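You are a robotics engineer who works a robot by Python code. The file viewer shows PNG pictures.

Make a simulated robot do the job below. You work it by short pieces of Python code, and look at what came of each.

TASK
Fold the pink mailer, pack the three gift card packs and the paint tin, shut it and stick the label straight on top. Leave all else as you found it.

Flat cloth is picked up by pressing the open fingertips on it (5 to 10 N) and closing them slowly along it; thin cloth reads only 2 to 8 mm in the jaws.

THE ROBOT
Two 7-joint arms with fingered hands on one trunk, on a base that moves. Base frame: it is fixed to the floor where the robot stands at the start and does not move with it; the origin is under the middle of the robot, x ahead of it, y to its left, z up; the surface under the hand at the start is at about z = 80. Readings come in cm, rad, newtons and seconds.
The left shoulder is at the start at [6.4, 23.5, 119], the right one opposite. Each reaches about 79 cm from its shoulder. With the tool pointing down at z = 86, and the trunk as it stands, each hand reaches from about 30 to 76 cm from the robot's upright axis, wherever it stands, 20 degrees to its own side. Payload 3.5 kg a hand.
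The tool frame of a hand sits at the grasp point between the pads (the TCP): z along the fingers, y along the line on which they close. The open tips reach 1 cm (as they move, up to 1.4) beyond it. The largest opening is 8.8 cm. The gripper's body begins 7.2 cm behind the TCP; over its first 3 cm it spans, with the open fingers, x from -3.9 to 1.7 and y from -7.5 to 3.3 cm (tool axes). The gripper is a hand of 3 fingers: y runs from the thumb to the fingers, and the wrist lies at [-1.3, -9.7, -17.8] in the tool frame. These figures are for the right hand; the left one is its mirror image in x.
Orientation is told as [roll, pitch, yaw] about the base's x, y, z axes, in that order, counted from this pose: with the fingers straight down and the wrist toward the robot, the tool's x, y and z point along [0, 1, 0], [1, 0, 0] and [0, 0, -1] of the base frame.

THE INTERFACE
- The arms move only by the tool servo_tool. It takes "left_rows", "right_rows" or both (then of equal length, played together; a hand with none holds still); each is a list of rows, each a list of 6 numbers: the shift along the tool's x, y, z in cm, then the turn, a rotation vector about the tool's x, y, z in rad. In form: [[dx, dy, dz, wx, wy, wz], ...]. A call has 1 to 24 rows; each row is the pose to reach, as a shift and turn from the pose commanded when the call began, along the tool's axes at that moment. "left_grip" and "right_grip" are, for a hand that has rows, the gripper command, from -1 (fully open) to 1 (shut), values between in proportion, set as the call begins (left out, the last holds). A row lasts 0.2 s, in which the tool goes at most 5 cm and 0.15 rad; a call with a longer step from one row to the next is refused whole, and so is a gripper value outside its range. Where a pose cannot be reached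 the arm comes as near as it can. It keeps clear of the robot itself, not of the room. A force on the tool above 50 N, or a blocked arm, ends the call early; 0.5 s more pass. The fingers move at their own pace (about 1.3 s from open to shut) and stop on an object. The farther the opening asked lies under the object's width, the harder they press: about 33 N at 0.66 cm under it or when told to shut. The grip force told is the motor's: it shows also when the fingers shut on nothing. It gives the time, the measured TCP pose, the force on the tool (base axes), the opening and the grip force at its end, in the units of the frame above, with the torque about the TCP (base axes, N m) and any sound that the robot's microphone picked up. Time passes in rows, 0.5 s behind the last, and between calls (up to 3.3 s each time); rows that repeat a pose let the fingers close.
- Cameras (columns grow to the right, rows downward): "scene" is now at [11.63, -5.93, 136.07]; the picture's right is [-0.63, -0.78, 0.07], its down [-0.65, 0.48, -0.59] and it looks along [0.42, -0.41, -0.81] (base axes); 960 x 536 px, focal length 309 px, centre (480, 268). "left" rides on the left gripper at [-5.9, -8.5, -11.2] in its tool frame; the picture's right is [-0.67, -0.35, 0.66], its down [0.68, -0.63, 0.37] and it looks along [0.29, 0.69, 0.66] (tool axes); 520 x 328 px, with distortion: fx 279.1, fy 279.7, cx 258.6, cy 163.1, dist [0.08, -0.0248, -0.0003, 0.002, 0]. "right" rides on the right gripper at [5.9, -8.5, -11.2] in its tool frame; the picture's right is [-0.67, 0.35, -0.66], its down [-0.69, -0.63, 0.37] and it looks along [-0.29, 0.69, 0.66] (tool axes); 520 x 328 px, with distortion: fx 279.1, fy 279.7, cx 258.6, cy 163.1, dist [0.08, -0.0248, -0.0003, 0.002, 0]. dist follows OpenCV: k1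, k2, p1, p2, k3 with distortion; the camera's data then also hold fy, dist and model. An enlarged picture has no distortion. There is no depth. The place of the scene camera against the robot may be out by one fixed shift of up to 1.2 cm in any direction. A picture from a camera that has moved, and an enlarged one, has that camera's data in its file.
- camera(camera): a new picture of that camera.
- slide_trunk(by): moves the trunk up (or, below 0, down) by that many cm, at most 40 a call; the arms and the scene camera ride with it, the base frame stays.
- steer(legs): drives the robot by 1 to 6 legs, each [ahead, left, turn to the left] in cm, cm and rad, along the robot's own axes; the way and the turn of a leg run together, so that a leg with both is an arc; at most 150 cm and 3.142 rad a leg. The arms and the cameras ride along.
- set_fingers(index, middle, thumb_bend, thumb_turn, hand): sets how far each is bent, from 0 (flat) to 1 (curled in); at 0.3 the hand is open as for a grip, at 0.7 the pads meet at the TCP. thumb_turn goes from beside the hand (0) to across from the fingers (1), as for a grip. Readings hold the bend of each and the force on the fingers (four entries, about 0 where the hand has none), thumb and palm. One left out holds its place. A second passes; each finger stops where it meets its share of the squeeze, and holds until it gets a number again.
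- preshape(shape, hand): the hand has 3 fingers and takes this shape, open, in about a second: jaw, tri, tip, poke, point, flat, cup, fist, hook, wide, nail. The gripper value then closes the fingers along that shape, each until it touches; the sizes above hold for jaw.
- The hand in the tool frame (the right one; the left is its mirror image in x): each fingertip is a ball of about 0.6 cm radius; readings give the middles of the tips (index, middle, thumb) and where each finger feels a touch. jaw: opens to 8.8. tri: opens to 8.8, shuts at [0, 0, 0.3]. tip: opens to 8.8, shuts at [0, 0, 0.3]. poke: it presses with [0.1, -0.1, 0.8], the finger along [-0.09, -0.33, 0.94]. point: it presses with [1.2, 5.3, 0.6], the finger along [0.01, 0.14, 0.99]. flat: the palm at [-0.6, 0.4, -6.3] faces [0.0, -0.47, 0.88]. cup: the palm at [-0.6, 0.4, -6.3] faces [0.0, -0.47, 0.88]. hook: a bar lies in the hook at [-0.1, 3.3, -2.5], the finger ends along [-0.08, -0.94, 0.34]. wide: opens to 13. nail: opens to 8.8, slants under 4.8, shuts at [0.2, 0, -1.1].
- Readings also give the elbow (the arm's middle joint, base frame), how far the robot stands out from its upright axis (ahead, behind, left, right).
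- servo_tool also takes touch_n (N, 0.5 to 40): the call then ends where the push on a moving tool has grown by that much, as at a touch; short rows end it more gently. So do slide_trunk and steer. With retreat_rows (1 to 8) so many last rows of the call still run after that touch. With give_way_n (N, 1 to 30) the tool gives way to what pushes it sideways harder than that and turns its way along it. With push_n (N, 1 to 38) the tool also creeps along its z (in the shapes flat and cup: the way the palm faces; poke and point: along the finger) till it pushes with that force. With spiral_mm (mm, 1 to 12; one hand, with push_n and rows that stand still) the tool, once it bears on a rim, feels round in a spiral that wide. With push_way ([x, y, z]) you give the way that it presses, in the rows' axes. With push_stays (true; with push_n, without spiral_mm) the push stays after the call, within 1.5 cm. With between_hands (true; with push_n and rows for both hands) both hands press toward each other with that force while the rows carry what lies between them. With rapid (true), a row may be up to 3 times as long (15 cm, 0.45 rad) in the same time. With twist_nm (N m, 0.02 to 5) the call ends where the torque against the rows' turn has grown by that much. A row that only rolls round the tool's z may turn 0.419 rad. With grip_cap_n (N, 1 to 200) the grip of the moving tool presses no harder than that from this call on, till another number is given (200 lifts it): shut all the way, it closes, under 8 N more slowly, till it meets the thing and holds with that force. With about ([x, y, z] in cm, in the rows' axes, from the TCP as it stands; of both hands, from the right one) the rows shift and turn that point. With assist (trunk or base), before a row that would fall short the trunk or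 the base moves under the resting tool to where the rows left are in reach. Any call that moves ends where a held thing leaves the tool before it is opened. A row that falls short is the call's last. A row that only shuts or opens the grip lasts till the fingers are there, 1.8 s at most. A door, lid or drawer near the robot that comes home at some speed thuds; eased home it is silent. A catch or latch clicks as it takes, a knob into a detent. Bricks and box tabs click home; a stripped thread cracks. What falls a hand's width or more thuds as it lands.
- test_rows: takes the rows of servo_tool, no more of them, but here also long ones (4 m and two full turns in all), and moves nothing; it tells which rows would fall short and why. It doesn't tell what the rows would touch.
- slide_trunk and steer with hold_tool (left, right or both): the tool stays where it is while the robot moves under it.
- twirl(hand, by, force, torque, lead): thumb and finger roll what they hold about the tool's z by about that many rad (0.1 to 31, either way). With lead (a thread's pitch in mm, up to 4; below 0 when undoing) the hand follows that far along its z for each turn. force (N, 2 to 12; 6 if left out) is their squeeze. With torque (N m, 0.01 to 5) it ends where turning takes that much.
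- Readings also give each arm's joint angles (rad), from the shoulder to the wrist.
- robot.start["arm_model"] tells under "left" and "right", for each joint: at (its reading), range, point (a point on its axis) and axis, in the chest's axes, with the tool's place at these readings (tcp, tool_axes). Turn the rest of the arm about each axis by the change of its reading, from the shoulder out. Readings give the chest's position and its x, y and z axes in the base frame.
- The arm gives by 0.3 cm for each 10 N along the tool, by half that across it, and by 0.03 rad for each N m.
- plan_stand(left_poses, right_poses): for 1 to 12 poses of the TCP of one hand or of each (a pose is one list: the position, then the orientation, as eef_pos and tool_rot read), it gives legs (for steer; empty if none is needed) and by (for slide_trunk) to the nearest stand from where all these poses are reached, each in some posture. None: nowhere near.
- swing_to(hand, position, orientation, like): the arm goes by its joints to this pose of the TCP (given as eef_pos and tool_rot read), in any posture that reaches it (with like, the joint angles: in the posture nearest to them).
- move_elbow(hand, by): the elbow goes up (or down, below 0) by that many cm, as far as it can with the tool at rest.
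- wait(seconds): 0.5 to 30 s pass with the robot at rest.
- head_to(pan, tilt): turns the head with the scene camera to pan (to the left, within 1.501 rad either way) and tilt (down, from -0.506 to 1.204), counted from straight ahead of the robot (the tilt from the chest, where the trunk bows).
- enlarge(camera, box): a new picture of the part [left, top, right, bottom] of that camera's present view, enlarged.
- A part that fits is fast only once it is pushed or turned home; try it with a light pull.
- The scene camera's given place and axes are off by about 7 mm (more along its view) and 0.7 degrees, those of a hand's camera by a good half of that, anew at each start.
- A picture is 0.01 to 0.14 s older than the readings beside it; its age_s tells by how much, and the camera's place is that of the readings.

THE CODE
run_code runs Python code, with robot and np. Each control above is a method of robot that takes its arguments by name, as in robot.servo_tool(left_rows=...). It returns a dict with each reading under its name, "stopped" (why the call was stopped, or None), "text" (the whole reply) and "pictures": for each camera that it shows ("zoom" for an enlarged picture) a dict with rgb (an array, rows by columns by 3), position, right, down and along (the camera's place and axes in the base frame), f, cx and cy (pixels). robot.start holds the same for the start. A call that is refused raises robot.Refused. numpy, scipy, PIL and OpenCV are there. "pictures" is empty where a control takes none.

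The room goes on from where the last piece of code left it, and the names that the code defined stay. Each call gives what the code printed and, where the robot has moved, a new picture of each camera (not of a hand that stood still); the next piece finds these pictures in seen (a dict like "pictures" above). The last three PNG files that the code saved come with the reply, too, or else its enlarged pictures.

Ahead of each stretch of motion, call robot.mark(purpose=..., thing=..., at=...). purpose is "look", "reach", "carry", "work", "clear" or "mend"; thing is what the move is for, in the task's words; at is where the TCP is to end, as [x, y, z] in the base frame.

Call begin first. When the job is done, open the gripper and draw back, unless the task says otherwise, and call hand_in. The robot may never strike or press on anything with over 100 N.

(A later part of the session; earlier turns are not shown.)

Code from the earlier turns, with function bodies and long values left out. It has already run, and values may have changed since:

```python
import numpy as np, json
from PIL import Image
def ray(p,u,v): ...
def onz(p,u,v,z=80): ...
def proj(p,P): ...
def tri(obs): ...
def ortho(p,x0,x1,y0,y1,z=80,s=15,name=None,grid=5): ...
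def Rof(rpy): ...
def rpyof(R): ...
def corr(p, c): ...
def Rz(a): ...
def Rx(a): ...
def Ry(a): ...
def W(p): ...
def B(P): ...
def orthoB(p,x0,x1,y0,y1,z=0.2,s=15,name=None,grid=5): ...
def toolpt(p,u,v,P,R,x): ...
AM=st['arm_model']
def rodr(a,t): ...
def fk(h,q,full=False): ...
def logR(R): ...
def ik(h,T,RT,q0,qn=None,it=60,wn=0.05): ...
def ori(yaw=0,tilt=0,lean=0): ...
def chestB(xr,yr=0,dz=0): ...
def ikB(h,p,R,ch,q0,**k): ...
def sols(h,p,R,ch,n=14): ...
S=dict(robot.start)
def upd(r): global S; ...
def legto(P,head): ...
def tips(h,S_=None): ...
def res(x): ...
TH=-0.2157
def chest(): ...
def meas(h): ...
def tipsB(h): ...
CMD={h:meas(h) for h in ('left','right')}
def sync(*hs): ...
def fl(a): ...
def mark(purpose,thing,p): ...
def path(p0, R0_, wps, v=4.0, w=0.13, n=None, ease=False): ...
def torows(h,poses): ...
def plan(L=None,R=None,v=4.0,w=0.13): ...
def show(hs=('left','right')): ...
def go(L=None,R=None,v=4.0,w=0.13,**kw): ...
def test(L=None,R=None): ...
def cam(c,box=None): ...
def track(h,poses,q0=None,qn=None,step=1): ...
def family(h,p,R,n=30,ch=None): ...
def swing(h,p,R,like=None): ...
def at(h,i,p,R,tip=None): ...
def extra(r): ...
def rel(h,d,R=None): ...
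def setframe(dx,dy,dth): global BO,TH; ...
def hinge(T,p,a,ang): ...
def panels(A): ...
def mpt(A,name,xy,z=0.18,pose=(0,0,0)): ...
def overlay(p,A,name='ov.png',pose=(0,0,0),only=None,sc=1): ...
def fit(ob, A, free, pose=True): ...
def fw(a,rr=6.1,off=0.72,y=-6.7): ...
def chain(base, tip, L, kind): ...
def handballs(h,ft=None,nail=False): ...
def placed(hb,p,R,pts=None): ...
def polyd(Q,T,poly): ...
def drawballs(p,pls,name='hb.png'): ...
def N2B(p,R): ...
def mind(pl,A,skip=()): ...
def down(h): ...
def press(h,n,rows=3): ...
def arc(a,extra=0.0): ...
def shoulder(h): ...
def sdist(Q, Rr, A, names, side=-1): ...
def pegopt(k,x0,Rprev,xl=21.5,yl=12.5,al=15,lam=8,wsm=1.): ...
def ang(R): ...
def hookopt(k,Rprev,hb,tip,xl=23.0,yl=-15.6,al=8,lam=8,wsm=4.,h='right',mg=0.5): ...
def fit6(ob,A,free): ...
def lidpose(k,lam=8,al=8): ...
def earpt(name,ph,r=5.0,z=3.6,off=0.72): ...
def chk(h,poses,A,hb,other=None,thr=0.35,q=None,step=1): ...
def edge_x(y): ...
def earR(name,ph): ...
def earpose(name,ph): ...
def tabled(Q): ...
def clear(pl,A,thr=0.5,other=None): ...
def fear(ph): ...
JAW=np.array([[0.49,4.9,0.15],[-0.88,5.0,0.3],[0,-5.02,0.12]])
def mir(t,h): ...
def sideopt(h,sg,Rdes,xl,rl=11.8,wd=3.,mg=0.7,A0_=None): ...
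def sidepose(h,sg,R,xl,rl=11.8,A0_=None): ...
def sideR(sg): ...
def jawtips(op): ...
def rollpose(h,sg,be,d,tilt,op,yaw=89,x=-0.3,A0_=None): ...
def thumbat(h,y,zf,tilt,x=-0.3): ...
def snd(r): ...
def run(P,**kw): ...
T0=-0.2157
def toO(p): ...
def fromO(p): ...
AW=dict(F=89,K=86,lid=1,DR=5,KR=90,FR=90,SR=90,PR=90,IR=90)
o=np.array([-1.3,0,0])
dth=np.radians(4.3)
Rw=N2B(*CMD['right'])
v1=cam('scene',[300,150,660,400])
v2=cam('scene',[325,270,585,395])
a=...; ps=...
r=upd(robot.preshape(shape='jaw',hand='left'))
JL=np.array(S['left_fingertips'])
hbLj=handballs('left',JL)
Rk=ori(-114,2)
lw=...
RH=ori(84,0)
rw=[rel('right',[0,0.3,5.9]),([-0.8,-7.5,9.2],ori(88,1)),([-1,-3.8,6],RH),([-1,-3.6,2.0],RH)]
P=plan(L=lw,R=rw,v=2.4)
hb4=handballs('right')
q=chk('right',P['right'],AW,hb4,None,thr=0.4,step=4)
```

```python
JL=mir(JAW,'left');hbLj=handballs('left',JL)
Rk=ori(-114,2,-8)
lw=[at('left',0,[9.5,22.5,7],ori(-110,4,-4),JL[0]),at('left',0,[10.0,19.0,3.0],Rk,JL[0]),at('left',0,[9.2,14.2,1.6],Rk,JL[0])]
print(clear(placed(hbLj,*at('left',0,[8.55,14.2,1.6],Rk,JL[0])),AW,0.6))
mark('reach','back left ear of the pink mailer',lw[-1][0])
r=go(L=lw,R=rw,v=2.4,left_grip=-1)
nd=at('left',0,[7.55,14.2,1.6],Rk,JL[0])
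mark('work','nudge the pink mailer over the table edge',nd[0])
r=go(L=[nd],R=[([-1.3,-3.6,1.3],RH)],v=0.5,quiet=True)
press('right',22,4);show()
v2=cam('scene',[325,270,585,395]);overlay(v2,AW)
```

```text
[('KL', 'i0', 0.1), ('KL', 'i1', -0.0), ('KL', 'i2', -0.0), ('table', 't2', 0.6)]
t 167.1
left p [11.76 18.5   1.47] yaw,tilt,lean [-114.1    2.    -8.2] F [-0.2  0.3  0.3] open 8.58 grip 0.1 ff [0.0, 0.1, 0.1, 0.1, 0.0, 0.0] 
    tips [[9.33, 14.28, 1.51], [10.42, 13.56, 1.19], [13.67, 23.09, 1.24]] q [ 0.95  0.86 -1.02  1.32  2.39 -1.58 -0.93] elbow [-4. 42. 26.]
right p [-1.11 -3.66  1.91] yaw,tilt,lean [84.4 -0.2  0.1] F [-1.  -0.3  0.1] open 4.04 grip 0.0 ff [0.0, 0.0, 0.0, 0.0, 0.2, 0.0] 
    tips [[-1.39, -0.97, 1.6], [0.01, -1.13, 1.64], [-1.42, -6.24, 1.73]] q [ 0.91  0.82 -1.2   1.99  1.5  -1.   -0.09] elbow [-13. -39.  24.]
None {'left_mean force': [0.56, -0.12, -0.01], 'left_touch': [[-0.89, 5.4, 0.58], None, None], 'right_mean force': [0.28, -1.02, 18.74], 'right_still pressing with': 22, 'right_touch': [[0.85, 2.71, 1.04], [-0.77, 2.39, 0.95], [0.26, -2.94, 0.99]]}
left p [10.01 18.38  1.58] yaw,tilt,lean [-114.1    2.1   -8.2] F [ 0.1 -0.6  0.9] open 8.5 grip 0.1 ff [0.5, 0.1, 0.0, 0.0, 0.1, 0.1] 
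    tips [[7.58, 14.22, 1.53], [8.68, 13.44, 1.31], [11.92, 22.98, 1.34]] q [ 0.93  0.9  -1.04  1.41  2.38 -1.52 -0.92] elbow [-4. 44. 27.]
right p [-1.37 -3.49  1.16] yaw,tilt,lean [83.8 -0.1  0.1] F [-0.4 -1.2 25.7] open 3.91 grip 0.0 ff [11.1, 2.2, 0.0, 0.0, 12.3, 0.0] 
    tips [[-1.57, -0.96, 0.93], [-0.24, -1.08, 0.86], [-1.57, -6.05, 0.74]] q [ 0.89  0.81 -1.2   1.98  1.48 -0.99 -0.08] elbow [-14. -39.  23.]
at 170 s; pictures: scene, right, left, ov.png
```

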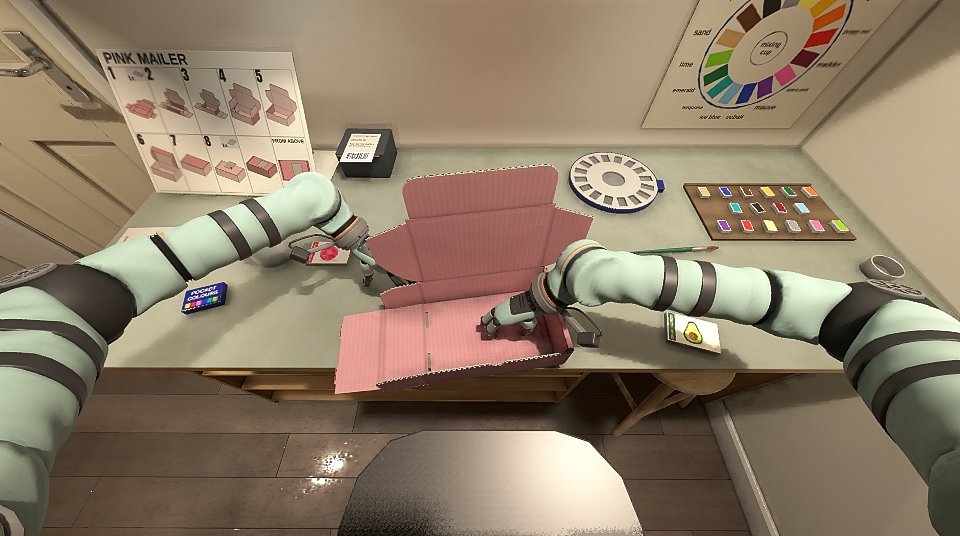

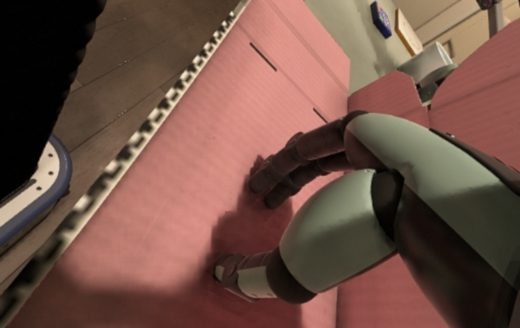

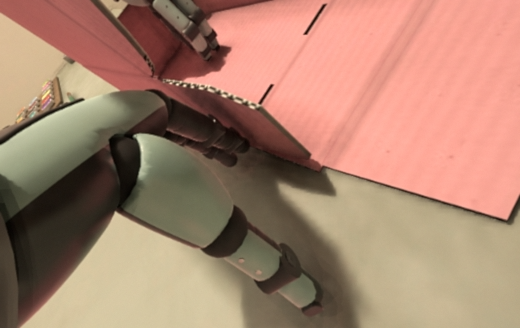

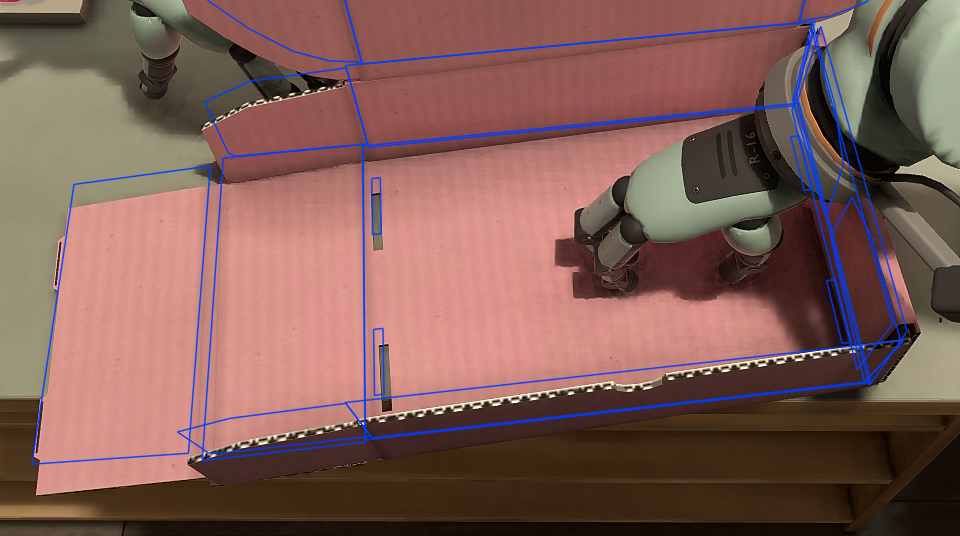

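```python
a,ps=fit([(v2,'base',(4.1,11.23),(377,222)),(v2,'base',(-4.1,11.23),(386,378)),(v2,'IL',(-7.1,27),(37,494)),(v2,'IL',(7.1,27),(70,207)),(v2,'K',(15.1,11.6),(349,82)),(v2,'KL',(13.2,18.85),(202,128)),(v2,'FL',(-13.2,18.85),(188,461)),(v2,'F',(-15.05,-1.05),(666,376)),(v2,'F',(-15.05,1.05),(615,383)),(v2,'F',(-15.05,-11.6),(910,341))],AW,['F','K','FL','KL'])
setframe(*ps);AW.update({k:round(float(a[k])) for k in ['F','K','FL','KL']});print('box in table frame',toO([0,0,0]),np.degrees(TH-T0),[round(edge_x(y),1) for y in (27,24,12,0,-12)])
plR=placed(handballs('right'),*meas('right'))
def touchsolve(h,hb,p,R,A,panel,nrm,lo=-1.5,hi=2.5):
    PP=panels(A);N,Pn,Rr=hb
    for off in np.arange(hi,lo,-0.05):
        d=polyd(p+off*nrm+Pn@R.T,*PP[panel])-Rr
        if d.min()<0: break
    i=d.argmin();return (p+off*nrm,R),(str(N[i]),round(float((p+off*nrm+R@Pn[i])[2]),1))
def learR(name,ph):
    if name=='KL': return ori(-np.interp(ph,[0,30,70,137],[114,100,82,62]),np.interp(ph,[0,60,137],[2,5,6]),np.interp(ph,[0,40,90],[-12,-8,0]))
    return ori(-np.interp(ph,[-15,0,35,70,137],[48,48,54,76,100]),np.interp(ph,[-15,0,30,50,137],[26,24,13,5,6]),0)
def lear(name,ph):
    sx=1 if name[0]=='K' else -1;t=np.radians(ph);n=np.array([sx*np.cos(t),np.sin(t),0]);R=learR(name,ph)
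    z=np.interp(ph,[0,60,137],[1.55,2.0,2.2]) if name=='KL' else np.interp(ph,[0,35,60,137],[1.6,1.9,2.1,2.2])
    p,R=at('left',0,earpt(name,ph,r=np.interp(ph,[0,60,137],[5.6,5.2,4.9]),z=z),R,JL[:2].mean(0))
    A={**AW,name:ph,('K' if name=='KL' else 'F'):89}
    return touchsolve('left',hbLj,p,R,A,name,n)+(A,)
phs=[0,15,30,45,60,80,100,120,132]
for nm in ('KL','FL'):
    E=[lear(nm,f) for f in phs];print([e[1] for e in E])
    q=chk('left',[e[0] for e in E],[{**e[2],'KL':90} if nm=='FL' else e[2] for e in E],hbLj,plR,thr=0.3,q=None if nm=='KL' else q)
```

```text
pose [-0.609 -0.229  0.027] {'F': 87.6, 'K': 86.4, 'FL': -2.1, 'KL': 2.8} res [ 1.5 -0.8 -0.2  1.  -0.3 -0.5  0.9  0.2 -3.6  0.1  0.6  0.  -2.2 -0.  -0.6 -0.5 -0.1 -0.4  4.1 -0.2]
frame [ 31.478 -34.827  80.05 ] -0.08014060107522036
box in table frame [-14.084  -0.677   0.   ] 7.7669814317201435 [np.float64(-2.9), np.float64(-3.3), np.float64(-4.9), np.float64(-6.6), np.float64(-8.2)]
[('i2', 1.8), ('i2', 1.9), ('i2', 2.0), ('i2', 2.0), ('i2', 2.1), ('m1', 3.6), ('m1', 3.7), ('m1', 3.7), ('m1', 3.8)]
0 [10.8 21.8  1.6] [-114.    2.  -12.] [ 0.93  0.94 -1.05  1.36  2.46 -1.59 -0.92] 0.0 [('KL', 'i1', 0.1), ('KL', 'i2', -0.0)]
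1 [ 8.7 22.   1.7] [-107.    3.  -10.] [ 0.83  1.04 -1.01  1.54  2.38 -1.41 -0.87] 0.0 [('KL', 'i1', 0.0), ('KL', 'i2', -0.0)]
2 [ 6.7 21.8  1.7] [-100.    4.   -9.] [ 0.74  1.12 -0.98  1.7   2.27 -1.22 -0.81] 0.0 [('KL', 'i1', 0.0), ('KL', 'i2', -0.0)]
3 [ 4.7 21.1  1.8] [-93.   4.  -7.] [ 0.66  1.18 -0.96  1.85  2.13 -1.02 -0.73] 0.0 [('KL', 'i1', 0.0), ('KL', 'i2', -0.0)]
4 [ 3.1 20.1  1.8] [-87.   5.  -5.] [ 0.6   1.23 -0.97  1.99  1.92 -0.82 -0.58] 0.0 [('KL', 'i1', 0.0), ('KL', 'i2', -0.0), ('KL', 'm1', 0.3), ('KL', 'm2', 0.3)]
5 [ 1.6 18.3  1.8] [-79.   5.  -2.] [ 0.57  1.24 -1.01  2.13  1.5  -0.67 -0.22] 0.0 [('KL', 'i1', 0.1), ('KL', 'i2', 0.1), ('KL', 'm1', -0.0), ('KL', 'm2', -0.0)]
6 [ 0.8 16.5  1.9] [-73.   6.   0.] [ 0.52  1.19 -0.98  2.21  1.17 -0.71  0.14] 0.0 [('KL', 'm1', -0.0), ('KL', 'm2', -0.0)]
7 [ 0.6 14.7  1.9] [-67.   6.   0.] [ 0.46  1.1  -0.93  2.25  0.99 -0.83  0.39] 0.0 [('KL', 'm1', -0.0), ('KL', 'm2', -0.0)]
8 [ 0.7 13.6  1.9] [-63.   6.   0.] [ 0.44  1.05 -0.91  2.26  0.92 -0.91  0.51] 0.0 [('KL', 'm1', -0.0), ('KL', 'm2', -0.0)]
[('m1', 3.2), ('m1', 3.4), ('m1', 3.5), ('m1', 3.6), ('m1', 3.7), ('m1', 3.7), ('m1', 3.7), ('i2', 2.2), ('i2', 2.3)]
0 [-12.3  20.5  -0.2] [-48.  24.   0.] [-0.6   0.98 -0.52  2.39 -0.1  -0.24  0.56] 0.0 [('FL', 'm1', -0.0), ('FL', 'm2', -0.0)]
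1 [-10.8  20.9   0.4] [-51.  19.   0.] [-0.44  1.11 -0.58  2.44  0.07 -0.42  0.64] 0.0 [('FL', 'm1', -0.0), ('FL', 'm2', -0.0)]
2 [-9.2 20.8  1. ] [-53.  13.   0.] [-0.24  1.21 -0.67  2.48  0.27 -0.58  0.68] 0.0 [('FL', 'm1', -0.0), ('FL', 'm2', -0.0)]
3 [-7.5 20.6  1.6] [-60.   7.   0.] [ 0.06  1.31 -0.83  2.48  0.55 -0.67  0.61] 0.0 [('FL', 'm1', -0.0), ('FL', 'm2', -0.0)]
4 [-5.7 20.   1.9] [-70.   5.   0.] [ 0.33  1.37 -1.01  2.41  0.81 -0.61  0.38] 0.0 [('FL', 'm1', -0.0), ('FL', 'm2', -0.0)]
5 [-3.9 18.6  1.9] [-80.   5.   0.] [ 0.6   1.35 -1.2   2.32  1.1  -0.53  0.07] 0.0 [('FL', 'm1', -0.0), ('FL', 'm2', -0.0)]
6 [-2.9 16.7  1.9] [-87.   6.   0.] [ 0.76  1.29 -1.31  2.25  1.31 -0.53 -0.15] 0.0 [('FL', 'i1', 0.3), ('FL', 'i2', 0.3), ('FL', 'm1', -0.0), ('FL', 'm2', -0.0)]
7 [-2.7 14.8  1.9] [-94.   6.   0.] [ 0.87  1.23 -1.38  2.2   1.49 -0.55 -0.34] 0.0 [('FL', 'i1', 0.0), ('FL', 'i2', -0.0), ('FL', 'm1', 0.1), ('FL', 'm2', 0.1)]
8 [-2.8 13.9  1.9] [-98.   6.   0.] [ 0.91  1.19 -1.41  2.17  1.59 -0.58 -0.44] 0.0 [('FL', 'i1', -0.0), ('FL', 'i2', -0.0), ('FL', 'm1', 0.3), ('FL', 'm2', 0.3)]
at 170 s; pictures: none, as the robot has not moved
```

```python
import inspect
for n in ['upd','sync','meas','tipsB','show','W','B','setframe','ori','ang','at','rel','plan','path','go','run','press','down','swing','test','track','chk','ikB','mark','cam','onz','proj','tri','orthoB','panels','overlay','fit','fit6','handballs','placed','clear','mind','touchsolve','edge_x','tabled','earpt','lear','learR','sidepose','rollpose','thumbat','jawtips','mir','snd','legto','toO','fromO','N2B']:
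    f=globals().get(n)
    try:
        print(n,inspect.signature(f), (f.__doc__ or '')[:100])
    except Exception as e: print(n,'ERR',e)
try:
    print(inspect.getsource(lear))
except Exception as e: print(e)
print(AW)
show()
```

```text
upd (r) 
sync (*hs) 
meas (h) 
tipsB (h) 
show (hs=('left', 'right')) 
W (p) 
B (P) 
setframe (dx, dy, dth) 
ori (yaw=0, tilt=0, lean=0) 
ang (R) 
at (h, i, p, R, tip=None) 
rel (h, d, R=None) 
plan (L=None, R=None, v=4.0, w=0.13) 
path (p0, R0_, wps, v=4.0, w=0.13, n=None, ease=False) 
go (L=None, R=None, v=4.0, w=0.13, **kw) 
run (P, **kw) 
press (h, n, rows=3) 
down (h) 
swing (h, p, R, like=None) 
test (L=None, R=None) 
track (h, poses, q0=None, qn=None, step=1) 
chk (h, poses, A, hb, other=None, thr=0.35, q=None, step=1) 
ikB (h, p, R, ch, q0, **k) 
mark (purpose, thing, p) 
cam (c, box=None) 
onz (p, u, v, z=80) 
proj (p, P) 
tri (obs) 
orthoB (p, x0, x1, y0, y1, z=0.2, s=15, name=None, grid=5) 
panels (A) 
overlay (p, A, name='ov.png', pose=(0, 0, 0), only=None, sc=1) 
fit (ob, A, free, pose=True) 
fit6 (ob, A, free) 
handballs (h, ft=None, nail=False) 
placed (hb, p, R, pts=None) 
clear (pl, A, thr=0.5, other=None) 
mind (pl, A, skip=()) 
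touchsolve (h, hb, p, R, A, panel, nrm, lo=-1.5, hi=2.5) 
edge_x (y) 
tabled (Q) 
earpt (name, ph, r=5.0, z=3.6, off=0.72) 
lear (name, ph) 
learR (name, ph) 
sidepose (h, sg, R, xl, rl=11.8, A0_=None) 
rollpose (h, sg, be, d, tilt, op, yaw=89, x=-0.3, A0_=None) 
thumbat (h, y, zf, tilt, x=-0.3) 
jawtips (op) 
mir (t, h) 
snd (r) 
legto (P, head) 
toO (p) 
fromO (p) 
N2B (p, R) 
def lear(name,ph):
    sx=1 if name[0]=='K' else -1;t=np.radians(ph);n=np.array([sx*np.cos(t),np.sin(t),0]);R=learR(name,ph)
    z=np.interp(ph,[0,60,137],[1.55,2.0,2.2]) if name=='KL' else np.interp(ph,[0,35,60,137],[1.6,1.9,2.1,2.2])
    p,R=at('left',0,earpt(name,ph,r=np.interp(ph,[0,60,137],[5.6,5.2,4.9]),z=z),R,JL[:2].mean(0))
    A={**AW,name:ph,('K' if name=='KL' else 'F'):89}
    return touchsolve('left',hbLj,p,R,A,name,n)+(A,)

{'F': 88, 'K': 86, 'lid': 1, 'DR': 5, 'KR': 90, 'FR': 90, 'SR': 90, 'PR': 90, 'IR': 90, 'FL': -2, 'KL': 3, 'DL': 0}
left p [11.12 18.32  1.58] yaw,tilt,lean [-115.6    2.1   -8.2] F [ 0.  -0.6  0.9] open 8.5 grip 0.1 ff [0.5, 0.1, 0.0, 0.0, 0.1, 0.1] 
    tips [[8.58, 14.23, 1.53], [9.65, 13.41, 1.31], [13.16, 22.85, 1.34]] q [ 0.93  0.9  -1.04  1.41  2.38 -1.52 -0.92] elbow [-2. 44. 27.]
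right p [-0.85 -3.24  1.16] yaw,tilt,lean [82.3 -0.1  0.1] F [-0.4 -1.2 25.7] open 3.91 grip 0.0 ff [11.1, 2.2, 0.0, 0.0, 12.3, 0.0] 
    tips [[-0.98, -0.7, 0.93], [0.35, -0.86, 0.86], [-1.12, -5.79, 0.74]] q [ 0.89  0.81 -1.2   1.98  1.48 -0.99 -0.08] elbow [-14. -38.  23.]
at 170 s; pictures: none, as the robot has not moved
```

```python
ps=cam('scene');Image.fromarray(ps['rgb']).save('a.png')
uv=proj(ps,W(np.array([[0,0,0.],[0,28,0],[30,0,7]])));print(uv)
z=cam('scene',[uv[0,0]-220,uv[0,1]-170,uv[0,0]+140,uv[0,1]+70]);overlay(z,AW,'b.png')
pl=cam('left');overlay(pl,AW,'c.png',sc=2)
```

```text
[[489.26  332.682]
 [334.562 353.13 ]
 [469.084 193.367]]
at 170 s; pictures: a.png, b.png, c.png
```

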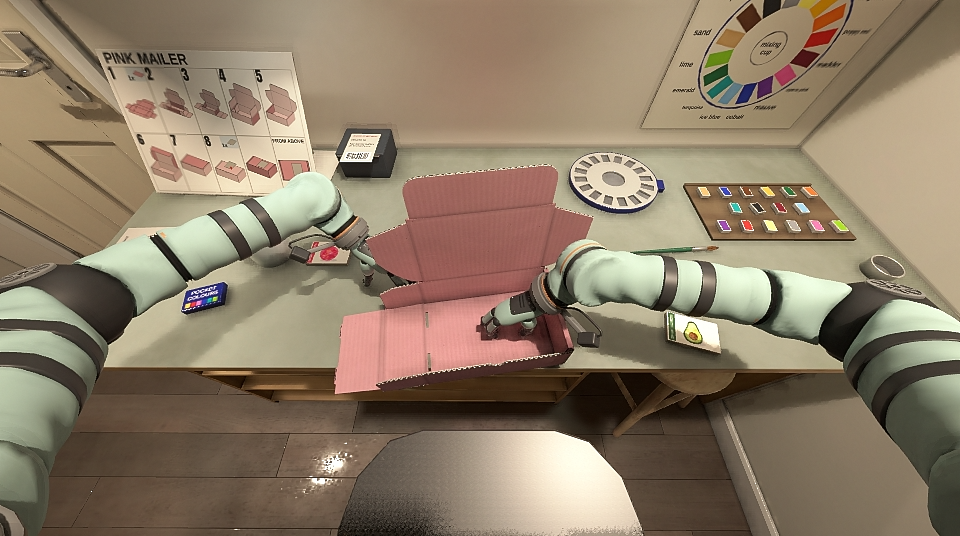

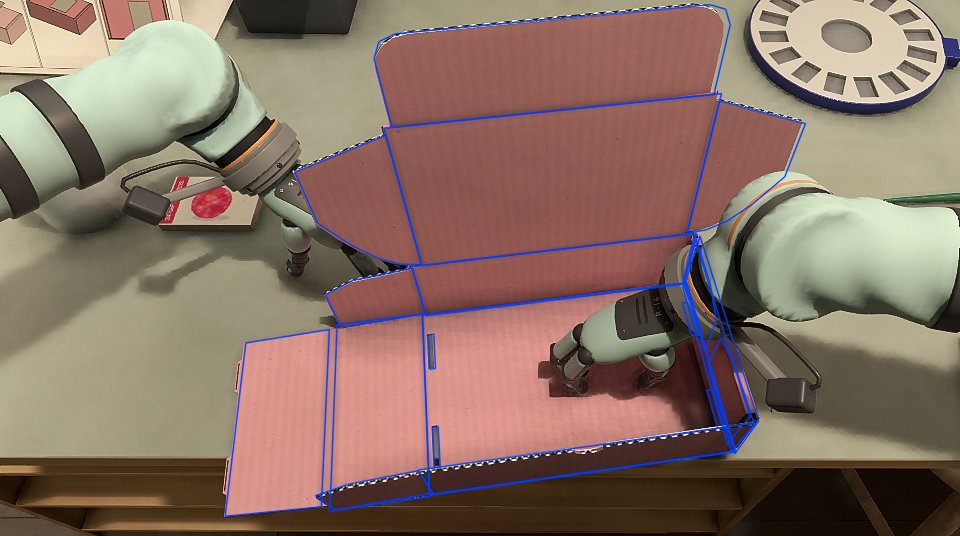

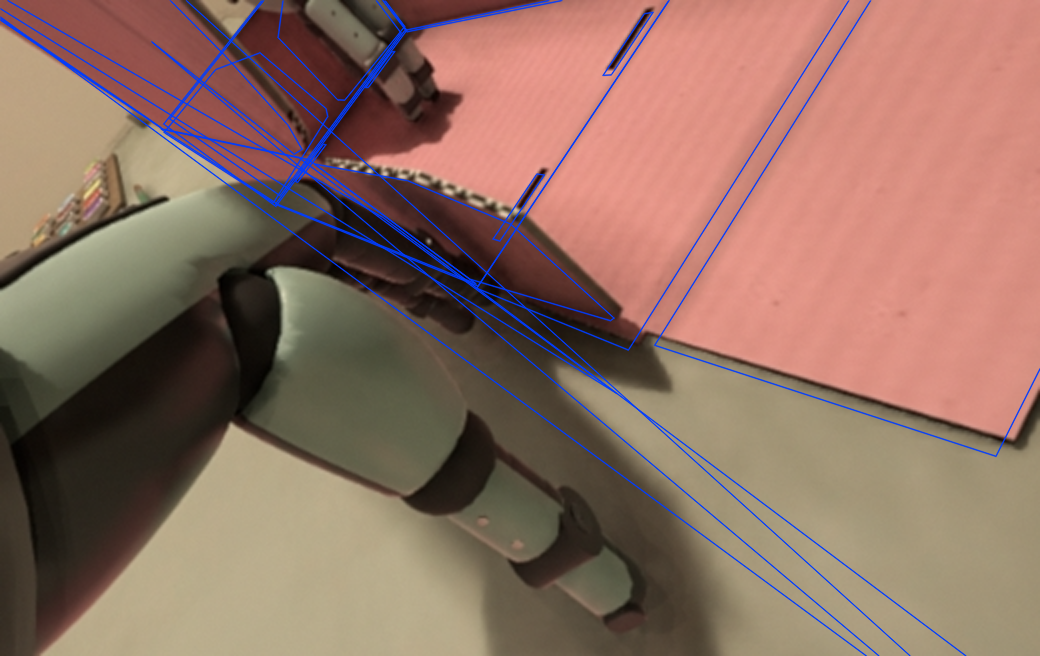

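```python
z=cam('scene',[90,40,330,200]);Image.fromarray(z['rgb']).save('a.png')
phs=[0,10,20,30,45,60,75,90,105,120,133]
KLs=[lear('KL',ph) for ph in phs]
for ph,k in zip(phs,KLs): print(ph,k[0][0].round(2),ang(k[0][1]),k[1])
plR=placed(handballs('right'),*meas('right'))
q=chk('left',[k[0] for k in KLs],[k[2] for k in KLs],hbLj,plR)
phs2=[-15,-2,10,20,35,50,70,90,105,120,133]
FLs=[lear('FL',ph) for ph in phs2]
for ph,k in zip(phs2,FLs): print(ph,k[0][0].round(2),ang(k[0][1]),k[1])
```

```text
0 [10.82 21.8   1.64] [-114.    2.  -12.] ('i2', 1.8)
10 [ 9.4  22.02  1.67] [-109.    2.  -11.] ('i2', 1.8)
20 [ 8.03 22.03  1.7 ] [-105.    3.  -10.] ('i2', 1.9)
30 [ 6.66 21.83  1.73] [-100.    4.   -9.] ('i2', 2.0)
45 [ 4.75 21.13  1.77] [-93.   4.  -7.] ('i2', 2.0)
60 [ 3.12 20.06  1.81] [-87.   5.  -5.] ('i2', 2.1)
75 [ 1.85 18.67  1.82] [-81.   5.  -2.] ('i2', 2.1)
90 [ 1.13 17.38  1.84] [-76.   5.   0.] ('m1', 3.7)
105 [ 0.71 16.01  1.86] [-72.   6.   0.] ('m1', 3.7)
120 [ 0.58 14.65  1.88] [-67.   6.   0.] ('m1', 3.7)
133 [ 0.7  13.54  1.9 ] [-63.   6.   0.] ('m1', 3.8)
0 [10.8 21.8  1.6] [-114.    2.  -12.] [ 0.93  0.94 -1.05  1.36  2.46 -1.59 -0.92] 0.0 [('KL', 'i1', 0.1), ('KL', 'i2', -0.0)]
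1 [ 9.4 22.   1.7] [-109.    2.  -11.] [ 0.86  1.01 -1.03  1.48  2.41 -1.47 -0.89] 0.0 [('KL', 'i1', 0.0), ('KL', 'i2', -0.0)]
2 [ 8.  22.   1.7] [-105.    3.  -10.] [ 0.8   1.07 -1.    1.59  2.35 -1.35 -0.85] 0.0 [('KL', 'i1', 0.1), ('KL', 'i2', -0.0)]
3 [ 6.7 21.8  1.7] [-100.    4.   -9.] [ 0.74  1.12 -0.98  1.7   2.27 -1.22 -0.81] 0.0 [('KL', 'i1', 0.0), ('KL', 'i2', -0.0)]
4 [ 4.7 21.1  1.8] [-93.   4.  -7.] [ 0.66  1.18 -0.96  1.85  2.13 -1.02 -0.73] 0.0 [('KL', 'i1', 0.0), ('KL', 'i2', -0.0)]
5 [ 3.1 20.1  1.8] [-87.   5.  -5.] [ 0.6   1.23 -0.97  1.99  1.92 -0.82 -0.58] 0.0 [('KL', 'i1', 0.0), ('KL', 'i2', -0.0), ('KL', 'm1', 0.3), ('KL', 'm2', 0.3)]
6 [ 1.9 18.7  1.8] [-81.   5.  -2.] [ 0.58  1.25 -1.01  2.11  1.6  -0.69 -0.31] 0.0 [('KL', 'i1', -0.0), ('KL', 'i2', -0.0), ('KL', 'm1', -0.0), ('KL', 'm2', -0.0)]
7 [ 1.1 17.4  1.8] [-76.   5.   0.] [ 0.55  1.22 -1.    2.18  1.29 -0.67 -0.02] 0.0 [('KL', 'i1', 0.3), ('KL', 'i2', 0.2), ('KL', 'm1', -0.0), ('KL', 'm2', -0.0)]
8 [ 0.7 16.   1.9] [-72.   6.   0.] [ 0.5   1.17 -0.97  2.22  1.12 -0.74  0.21] 0.0 [('KL', 'm1', -0.0), ('KL', 'm2', -0.0)]
9 [ 0.6 14.7  1.9] [-67.   6.   0.] [ 0.46  1.1  -0.93  2.25  0.99 -0.83  0.38] 0.0 [('KL', 'm1', -0.0), ('KL', 'm2', -0.0)]
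10 [ 0.7 13.5  1.9] [-63.   6.   0.] [ 0.43  1.04 -0.9   2.26  0.91 -0.92  0.51] 0.0 [('KL', 'm1', -0.0), ('KL', 'm2', -0.0)]
-15 [-13.75  19.85  -0.37] [-48.  26.   0.] ('m1', 3.2)
-2 [-12.49  20.44  -0.23] [-48.  24.   0.] ('m1', 3.2)
10 [-11.29  20.78   0.18] [-50.  20.   0.] ('m1', 3.3)
20 [-10.26  20.88   0.57] [-51.  17.   0.] ('m1', 3.4)
35 [-8.77 20.69  1.18] [-54.  11.   0.] ('m1', 3.5)
50 [-6.93 20.49  1.81] [-63.   5.   0.] ('m1', 3.6)
70 [-4.61 19.41  1.89] [-76.   5.   0.] ('m1', 3.7)
90 [-3.3  17.61  1.89] [-83.   5.   0.] ('m1', 3.7)
105 [-2.82 16.18  1.9 ] [-89.   6.   0.] ('m1', 3.7)
120 [-2.72 14.82  1.9 ] [-94.   6.   0.] ('i2', 2.2)
133 [-2.83 13.84  1.91] [-99.   6.   0.] ('i2', 2.3)
at 170 s; pictures: a.png
```

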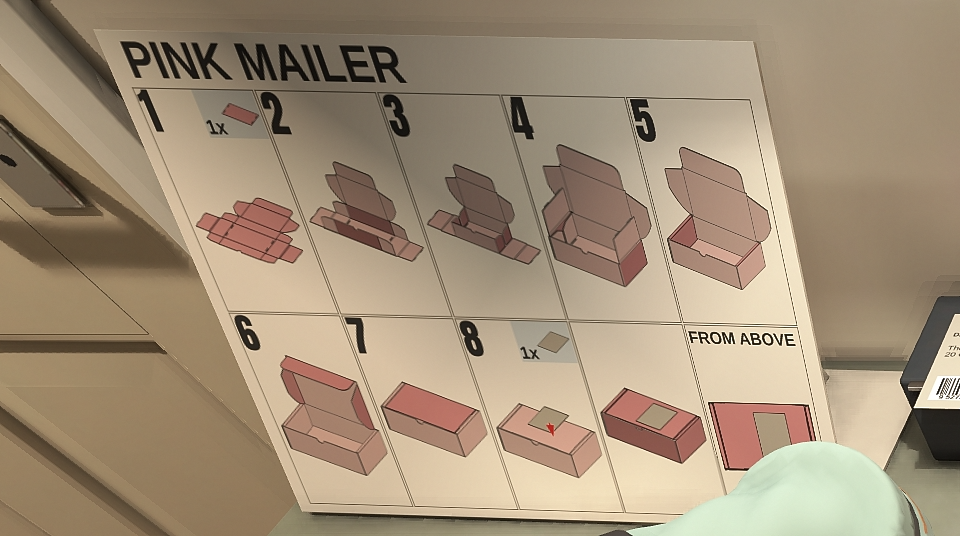

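```python
phs=[0,10,20,30,45,60,75,90,105,120,135]
KLs=[lear('KL',ph) for ph in phs]
p0,R0_=KLs[0][0]
mark('work','pink mailer back left ear',KLs[-1][0][0])
r=go(L=[(p0+[0.15,0,0],R0_,1.5)]+[(k[0][0],k[0][1],0.65) for k in KLs[1:]],touch_n=5)
z=cam('scene',[269,163,629,403]);overlay(z,{**AW,'KL':132},'b.png')
```

```text
stopped: None {'left_touch': [[-0.95, 5.24, 0.06], None, None], 'right_still pressing with': 22, 'right_touch': [[0.79, 2.69, 0.99], [-0.71, 2.59, 0.96], [0.27, -3.05, 1.03]]}
stopped: None {'left_touch': [None, [1.14, 6.17, -1.02], None], 'right_still pressing with': 22, 'right_touch': [[0.85, 2.67, 1.01], [-0.7, 2.56, 0.96], [0.38, -2.99, 0.95]]}
t 179.0
left p [ 0.74 13.39  1.91] yaw,tilt,lean [-62.8   6.1  -0.2] F [-0.6  1.4 -1.1] open 8.5 grip 0.0 ff [0.1, 1.2, 0.0, 0.0, 0.0, 0.0] 
    tips [[2.53, 8.88, 2.23], [3.91, 9.36, 2.15], [-1.6, 17.75, 1.31]] q [ 0.4   1.02 -0.86  2.27  0.93 -0.95  0.5 ] elbow [-14.  51.  21.]
at 179 s; pictures: scene, left, b.png
```

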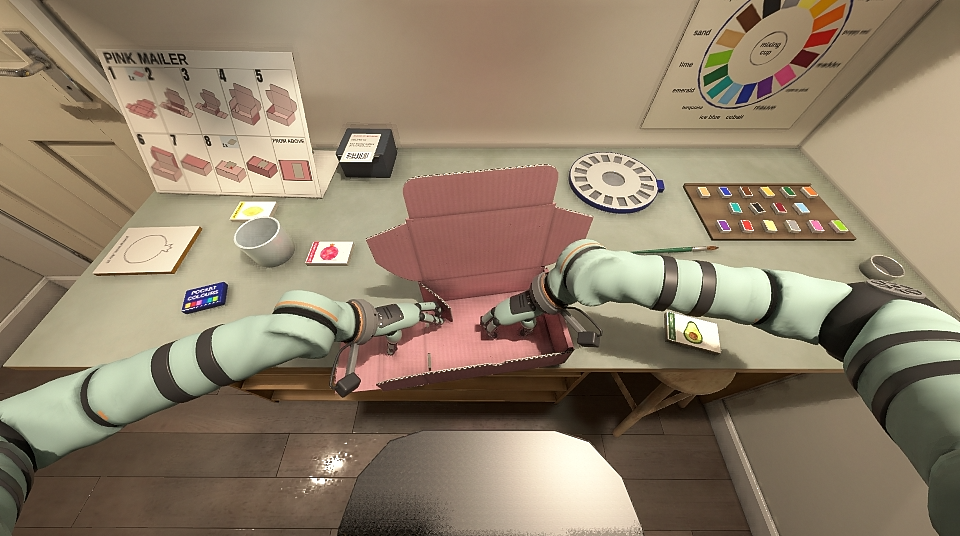

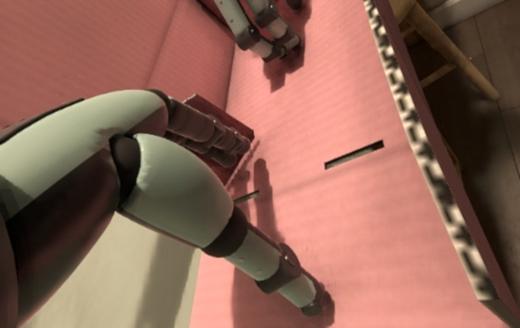

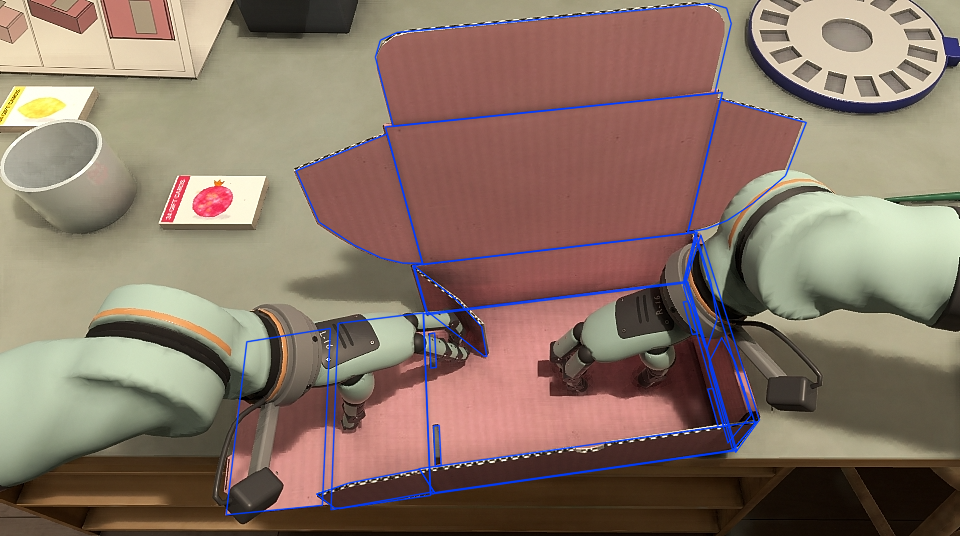

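```python
tm=JL[:2].mean(0)
FLs=[lear('FL',ph) for ph in [-12,-2,10,20,35,50,70,90,105,120,135]]
app=[lear('KL',112)[0],lear('KL',88)[0],at('left',0,[0.5,17.5,2.4],ori(-68,6),tm),at('left',0,[-4.5,21.4,2.6],ori(-58,8),tm),at('left',0,[-8.6,21.4,2.6],ori(-50,14),tm),at('left',0,[-10.4,19.0,2.2],ori(-48,22),tm),FLs[0][0]]
P=path(*CMD['left'],app,v=2.0)
A={**AW,'KL':88}
q=chk('left',P,A,hbLj,plR)
q=chk('left',[k[0] for k in FLs],[{**k[2],'KL':90} for k in FLs],hbLj,plR,q=q)
print(AM['left']['range'])
test(L=app+[k[0] for k in FLs])
```

```text
0 [ 0.6 15.3  1.9] [-69.   6.   0.] [ 0.45  1.12 -0.9   2.23  1.07 -0.82  0.28] 0.0 [('KL', 'i0', -0.6), ('KL', 'i1', -0.4), ('KL', 'm0', -0.7), ('KL', 'm1', -0.2), ('KL', 'm2', 0.2)]
1 [ 1.1 17.1  1.8] [-75.   5.  -0.] [ 0.53  1.21 -0.98  2.19  1.28 -0.7   0.01] 0.0 [('KL', 'i1', -0.2), ('KL', 'i2', -0.2), ('KL', 'm0', -0.0), ('KL', 'm1', -0.4), ('KL', 'm2', -0.4)]
2 [ 0.5 18.8  1.9] [-74.   6.  -0.] [ 0.49  1.27 -0.96  2.21  1.28 -0.65 -0.01] 0.0 []
3 [-0.5 20.4  2. ] [-71.   6.  -0.] [ 0.4   1.32 -0.92  2.26  1.2  -0.61  0.05] 0.0 []
4 [-1.6 22.   2.1] [-68.   6.   0.] [ 0.3   1.37 -0.86  2.3   1.11 -0.56  0.11] 0.0 []
5 [-3.2 23.   2.1] [-65.   7.   0.] [ 0.17  1.4  -0.79  2.35  0.98 -0.53  0.21] 0.0 []
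6 [-4.8 24.   2.1] [-62.   7.   0.] [ 0.02  1.42 -0.7   2.39  0.85 -0.5   0.3 ] 0.0 []
7 [-6.5 25.   2.1] [-59.   8.   0.] [-0.14  1.43 -0.6   2.43  0.72 -0.48  0.37] 0.0 []
8 [-8.2 25.4  2. ] [-56.   9.   0.] [-0.32  1.38 -0.49  2.46  0.59 -0.46  0.43] 0.0 []
9 [-10.1  25.2   1.8] [-53.  12.   0.] [-0.49  1.29 -0.41  2.48  0.45 -0.44  0.45] 0.0 []
10 [-11.9  24.9   1.6] [-50.  14.   0.] [-0.63  1.18 -0.37  2.49  0.34 -0.39  0.42] 0.0 []
11 [-13.   23.4   1. ] [-49.  19.   0.] [-0.68  1.07 -0.4   2.46  0.23 -0.3   0.35] 0.0 []
12 [-13.6  21.8   0.3] [-48.  23.   0.] [-0.7   0.97 -0.44  2.42  0.15 -0.22  0.29] 0.0 []
13 [-13.4  20.   -0.3] [-48.  26.   0.] [-0.66  0.9  -0.49  2.38  0.11 -0.18  0.25] 0.0 []
0 [-13.4  20.   -0.3] [-48.  26.   0.] [-0.66  0.9  -0.49  2.38  0.11 -0.18  0.25] 0.0 [('FL', 'm1', -0.0), ('FL', 'm2', -0.0)]
1 [-12.5  20.4  -0.2] [-48.  24.   0.] [-0.63  0.93 -0.48  2.39  0.15 -0.23  0.28] 0.0 [('FL', 'm1', -0.0), ('FL', 'm2', -0.0)]
2 [-11.3  20.8   0.2] [-50.  20.   0.] [-0.54  1.   -0.49  2.43  0.25 -0.37  0.35] 0.0 [('FL', 'm1', -0.0), ('FL', 'm2', -0.0)]
3 [-10.3  20.9   0.6] [-51.  17.   0.] [-0.45  1.06 -0.51  2.45  0.36 -0.49  0.4 ] 0.0 [('FL', 'm1', -0.0), ('FL', 'm2', -0.0)]
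4 [-8.8 20.7  1.2] [-54.  11.   0.] [-0.28  1.12 -0.56  2.48  0.53 -0.69  0.46] 0.0 [('FL', 'm1', -0.0), ('FL', 'm2', -0.0)]
5 [-6.9 20.5  1.8] [-63.   5.   0.] [ 0.03  1.25 -0.71  2.46  0.82 -0.78  0.39] 0.0 [('FL', 'm0', 0.3), ('FL', 'm1', -0.0), ('FL', 'm2', -0.0)]
6 [-4.6 19.4  1.9] [-76.   5.   0.] [ 0.32  1.3  -0.9   2.35  1.14 -0.67  0.05] 0.0 [('FL', 'm0', 0.3), ('FL', 'm1', -0.0), ('FL', 'm2', -0.0)]
7 [-3.3 17.6  1.9] [-83.   5.   0.] [ 0.48  1.26 -1.    2.28  1.33 -0.69 -0.14] 0.0 [('FL', 'm1', -0.0), ('FL', 'm2', -0.0)]
8 [-2.8 16.2  1.9] [-89.   6.   0.] [ 0.56  1.21 -1.05  2.23  1.45 -0.72 -0.25] 0.0 [('FL', 'i1', 0.2), ('FL', 'i2', 0.2), ('FL', 'm1', -0.0), ('FL', 'm2', -0.0)]
9 [-2.7 14.8  1.9] [-94.   6.   0.] [ 0.63  1.17 -1.08  2.19  1.55 -0.77 -0.36] 0.0 [('FL', 'i1', 0.0), ('FL', 'i2', -0.0), ('FL', 'm1', 0.1), ('FL', 'm2', 0.1)]
10 [-2.9 13.7  1.9] [-99.   6.   0.] [ 0.68  1.12 -1.11  2.16  1.64 -0.82 -0.45] 0.0 [('FL', 'i1', -0.0), ('FL', 'i2', -0.0), ('FL', 'm1', 0.3), ('FL', 'm2', 0.3)]
[[-1.15192, 2.96706], [-0.40143, 2.56563], [-2.56563, 2.56563], [0.03491, 2.51327], [-2.86234, 2.86234], [-2.86234, 2.86234], [-3.00197, 3.00197]]
every row is in reach
left fingertips at the last pose, as now bent (base frame): [[28.1, -25.5, 82.2], [29.4, -26.1, 82.2], [30.9, -16.2, 81.4]]
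at 179 s; pictures: scene
```

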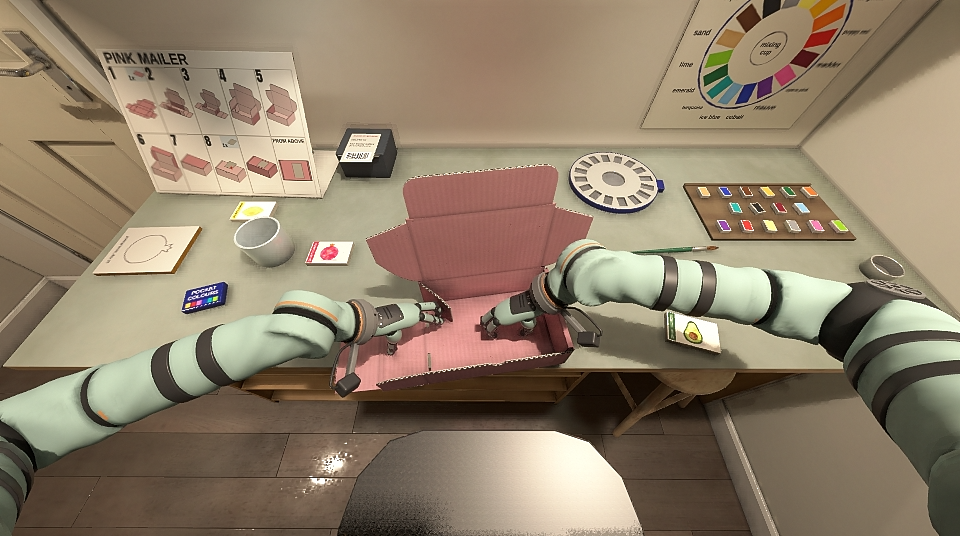

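```python
mark('reach','pink mailer front left ear',FLs[0][0][0])
r=go(L=[(a[0],a[1],v) for a,v in zip(app,[1.6,1.6,2.5,2.5,2.5,2.0,1.5])],w=0.1)
z=cam('scene',[269,193,629,433]);overlay(z,{**AW,'KL':90},'b.png')
```

```text
stopped: None {'right_still pressing with': 22, 'right_touch': [[0.76, 2.74, 0.99], [-0.67, 2.4, 1.01], [0.29, -2.9, 1.04]]}
t 182.6
left p [-13.43  20.04  -0.36] yaw,tilt,lean [-48.   25.5   0.2] F [-0.2  0.2  0.4] open 8.5 grip 0.0 ff [0.0, 0.1, 0.1, 0.0, 0.1, 0.1] 
    tips [[-10.81, 16.41, 1.54], [-9.59, 17.22, 1.55], [-16.49, 23.3, -2.57]] q [-0.67  0.9  -0.48  2.38  0.1  -0.17  0.26] elbow [-41.  53.  24.]
at 183 s; pictures: scene, left, b.png
```

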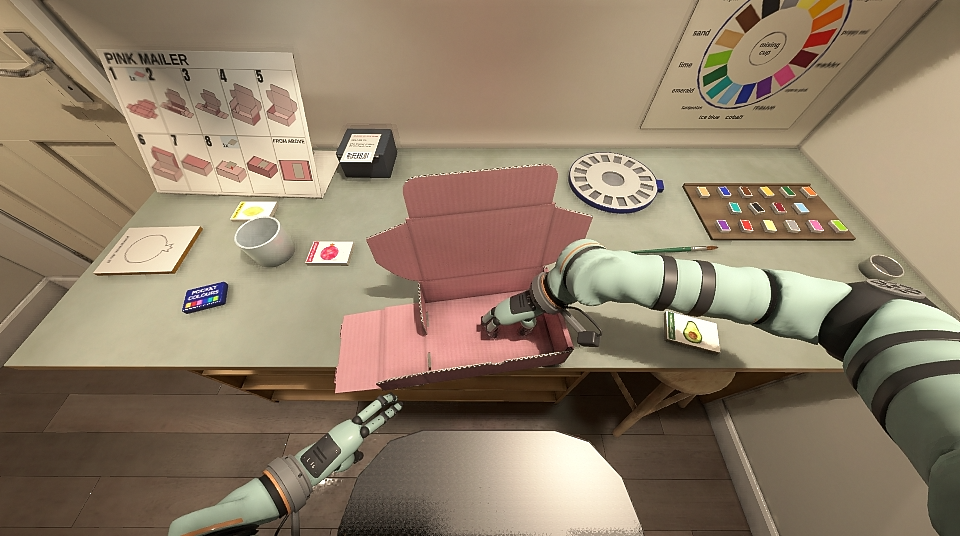

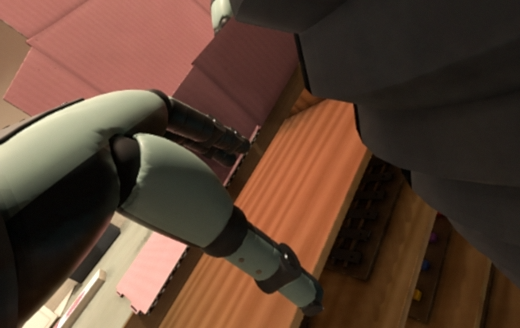

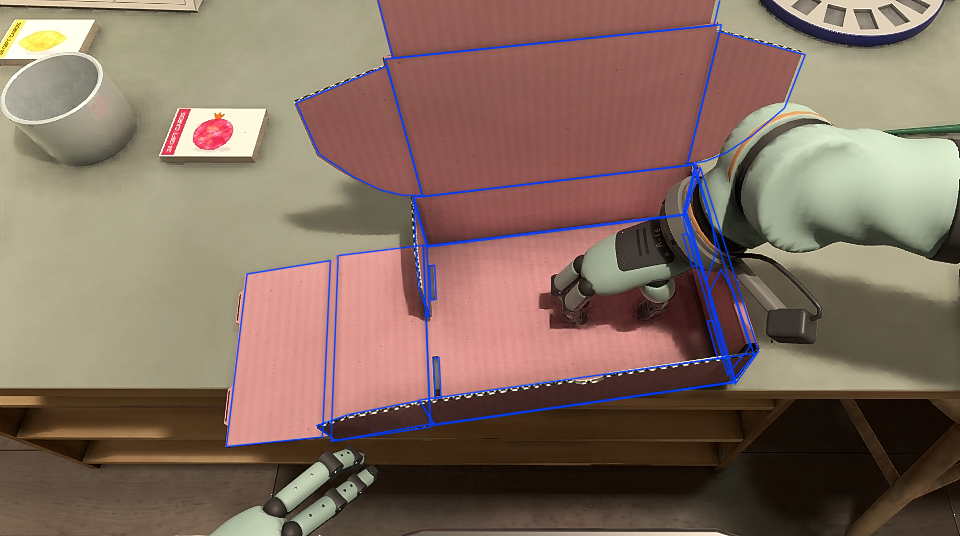

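```python
AW['KL']=86
mark('work','pink mailer front left ear',FLs[-1][0][0])
r=go(L=[(k[0][0],k[0][1],0.7) for k in FLs[1:]],w=0.08,touch_n=5)
z=cam('scene',[269,193,629,433]);overlay(z,{**AW,'FL':132},'b.png')
```

```text
stopped: None {'left_touch': [[-0.93, 5.33, 0.62], None, None], 'right_still pressing with': 22, 'right_touch': [[0.89, 2.69, 1.02], [-0.8, 2.62, 1.05], [0.36, -2.85, 0.99]]}
t 189.4
left p [-2.71 13.88  1.87] yaw,tilt,lean [-99.4   6.    0.2] F [ 0.3  1.4 -0.2] open 8.44 grip 0.0 ff [1.5, 0.0, 0.0, 0.1, 0.1, 0.0] 
    tips [[-3.96, 9.19, 2.18], [-2.56, 8.76, 2.11], [-1.99, 18.78, 1.28]] q [ 0.68  1.13 -1.12  2.16  1.63 -0.8  -0.46] elbow [-9. 51. 27.]
at 189 s; pictures: scene, left, b.png
```

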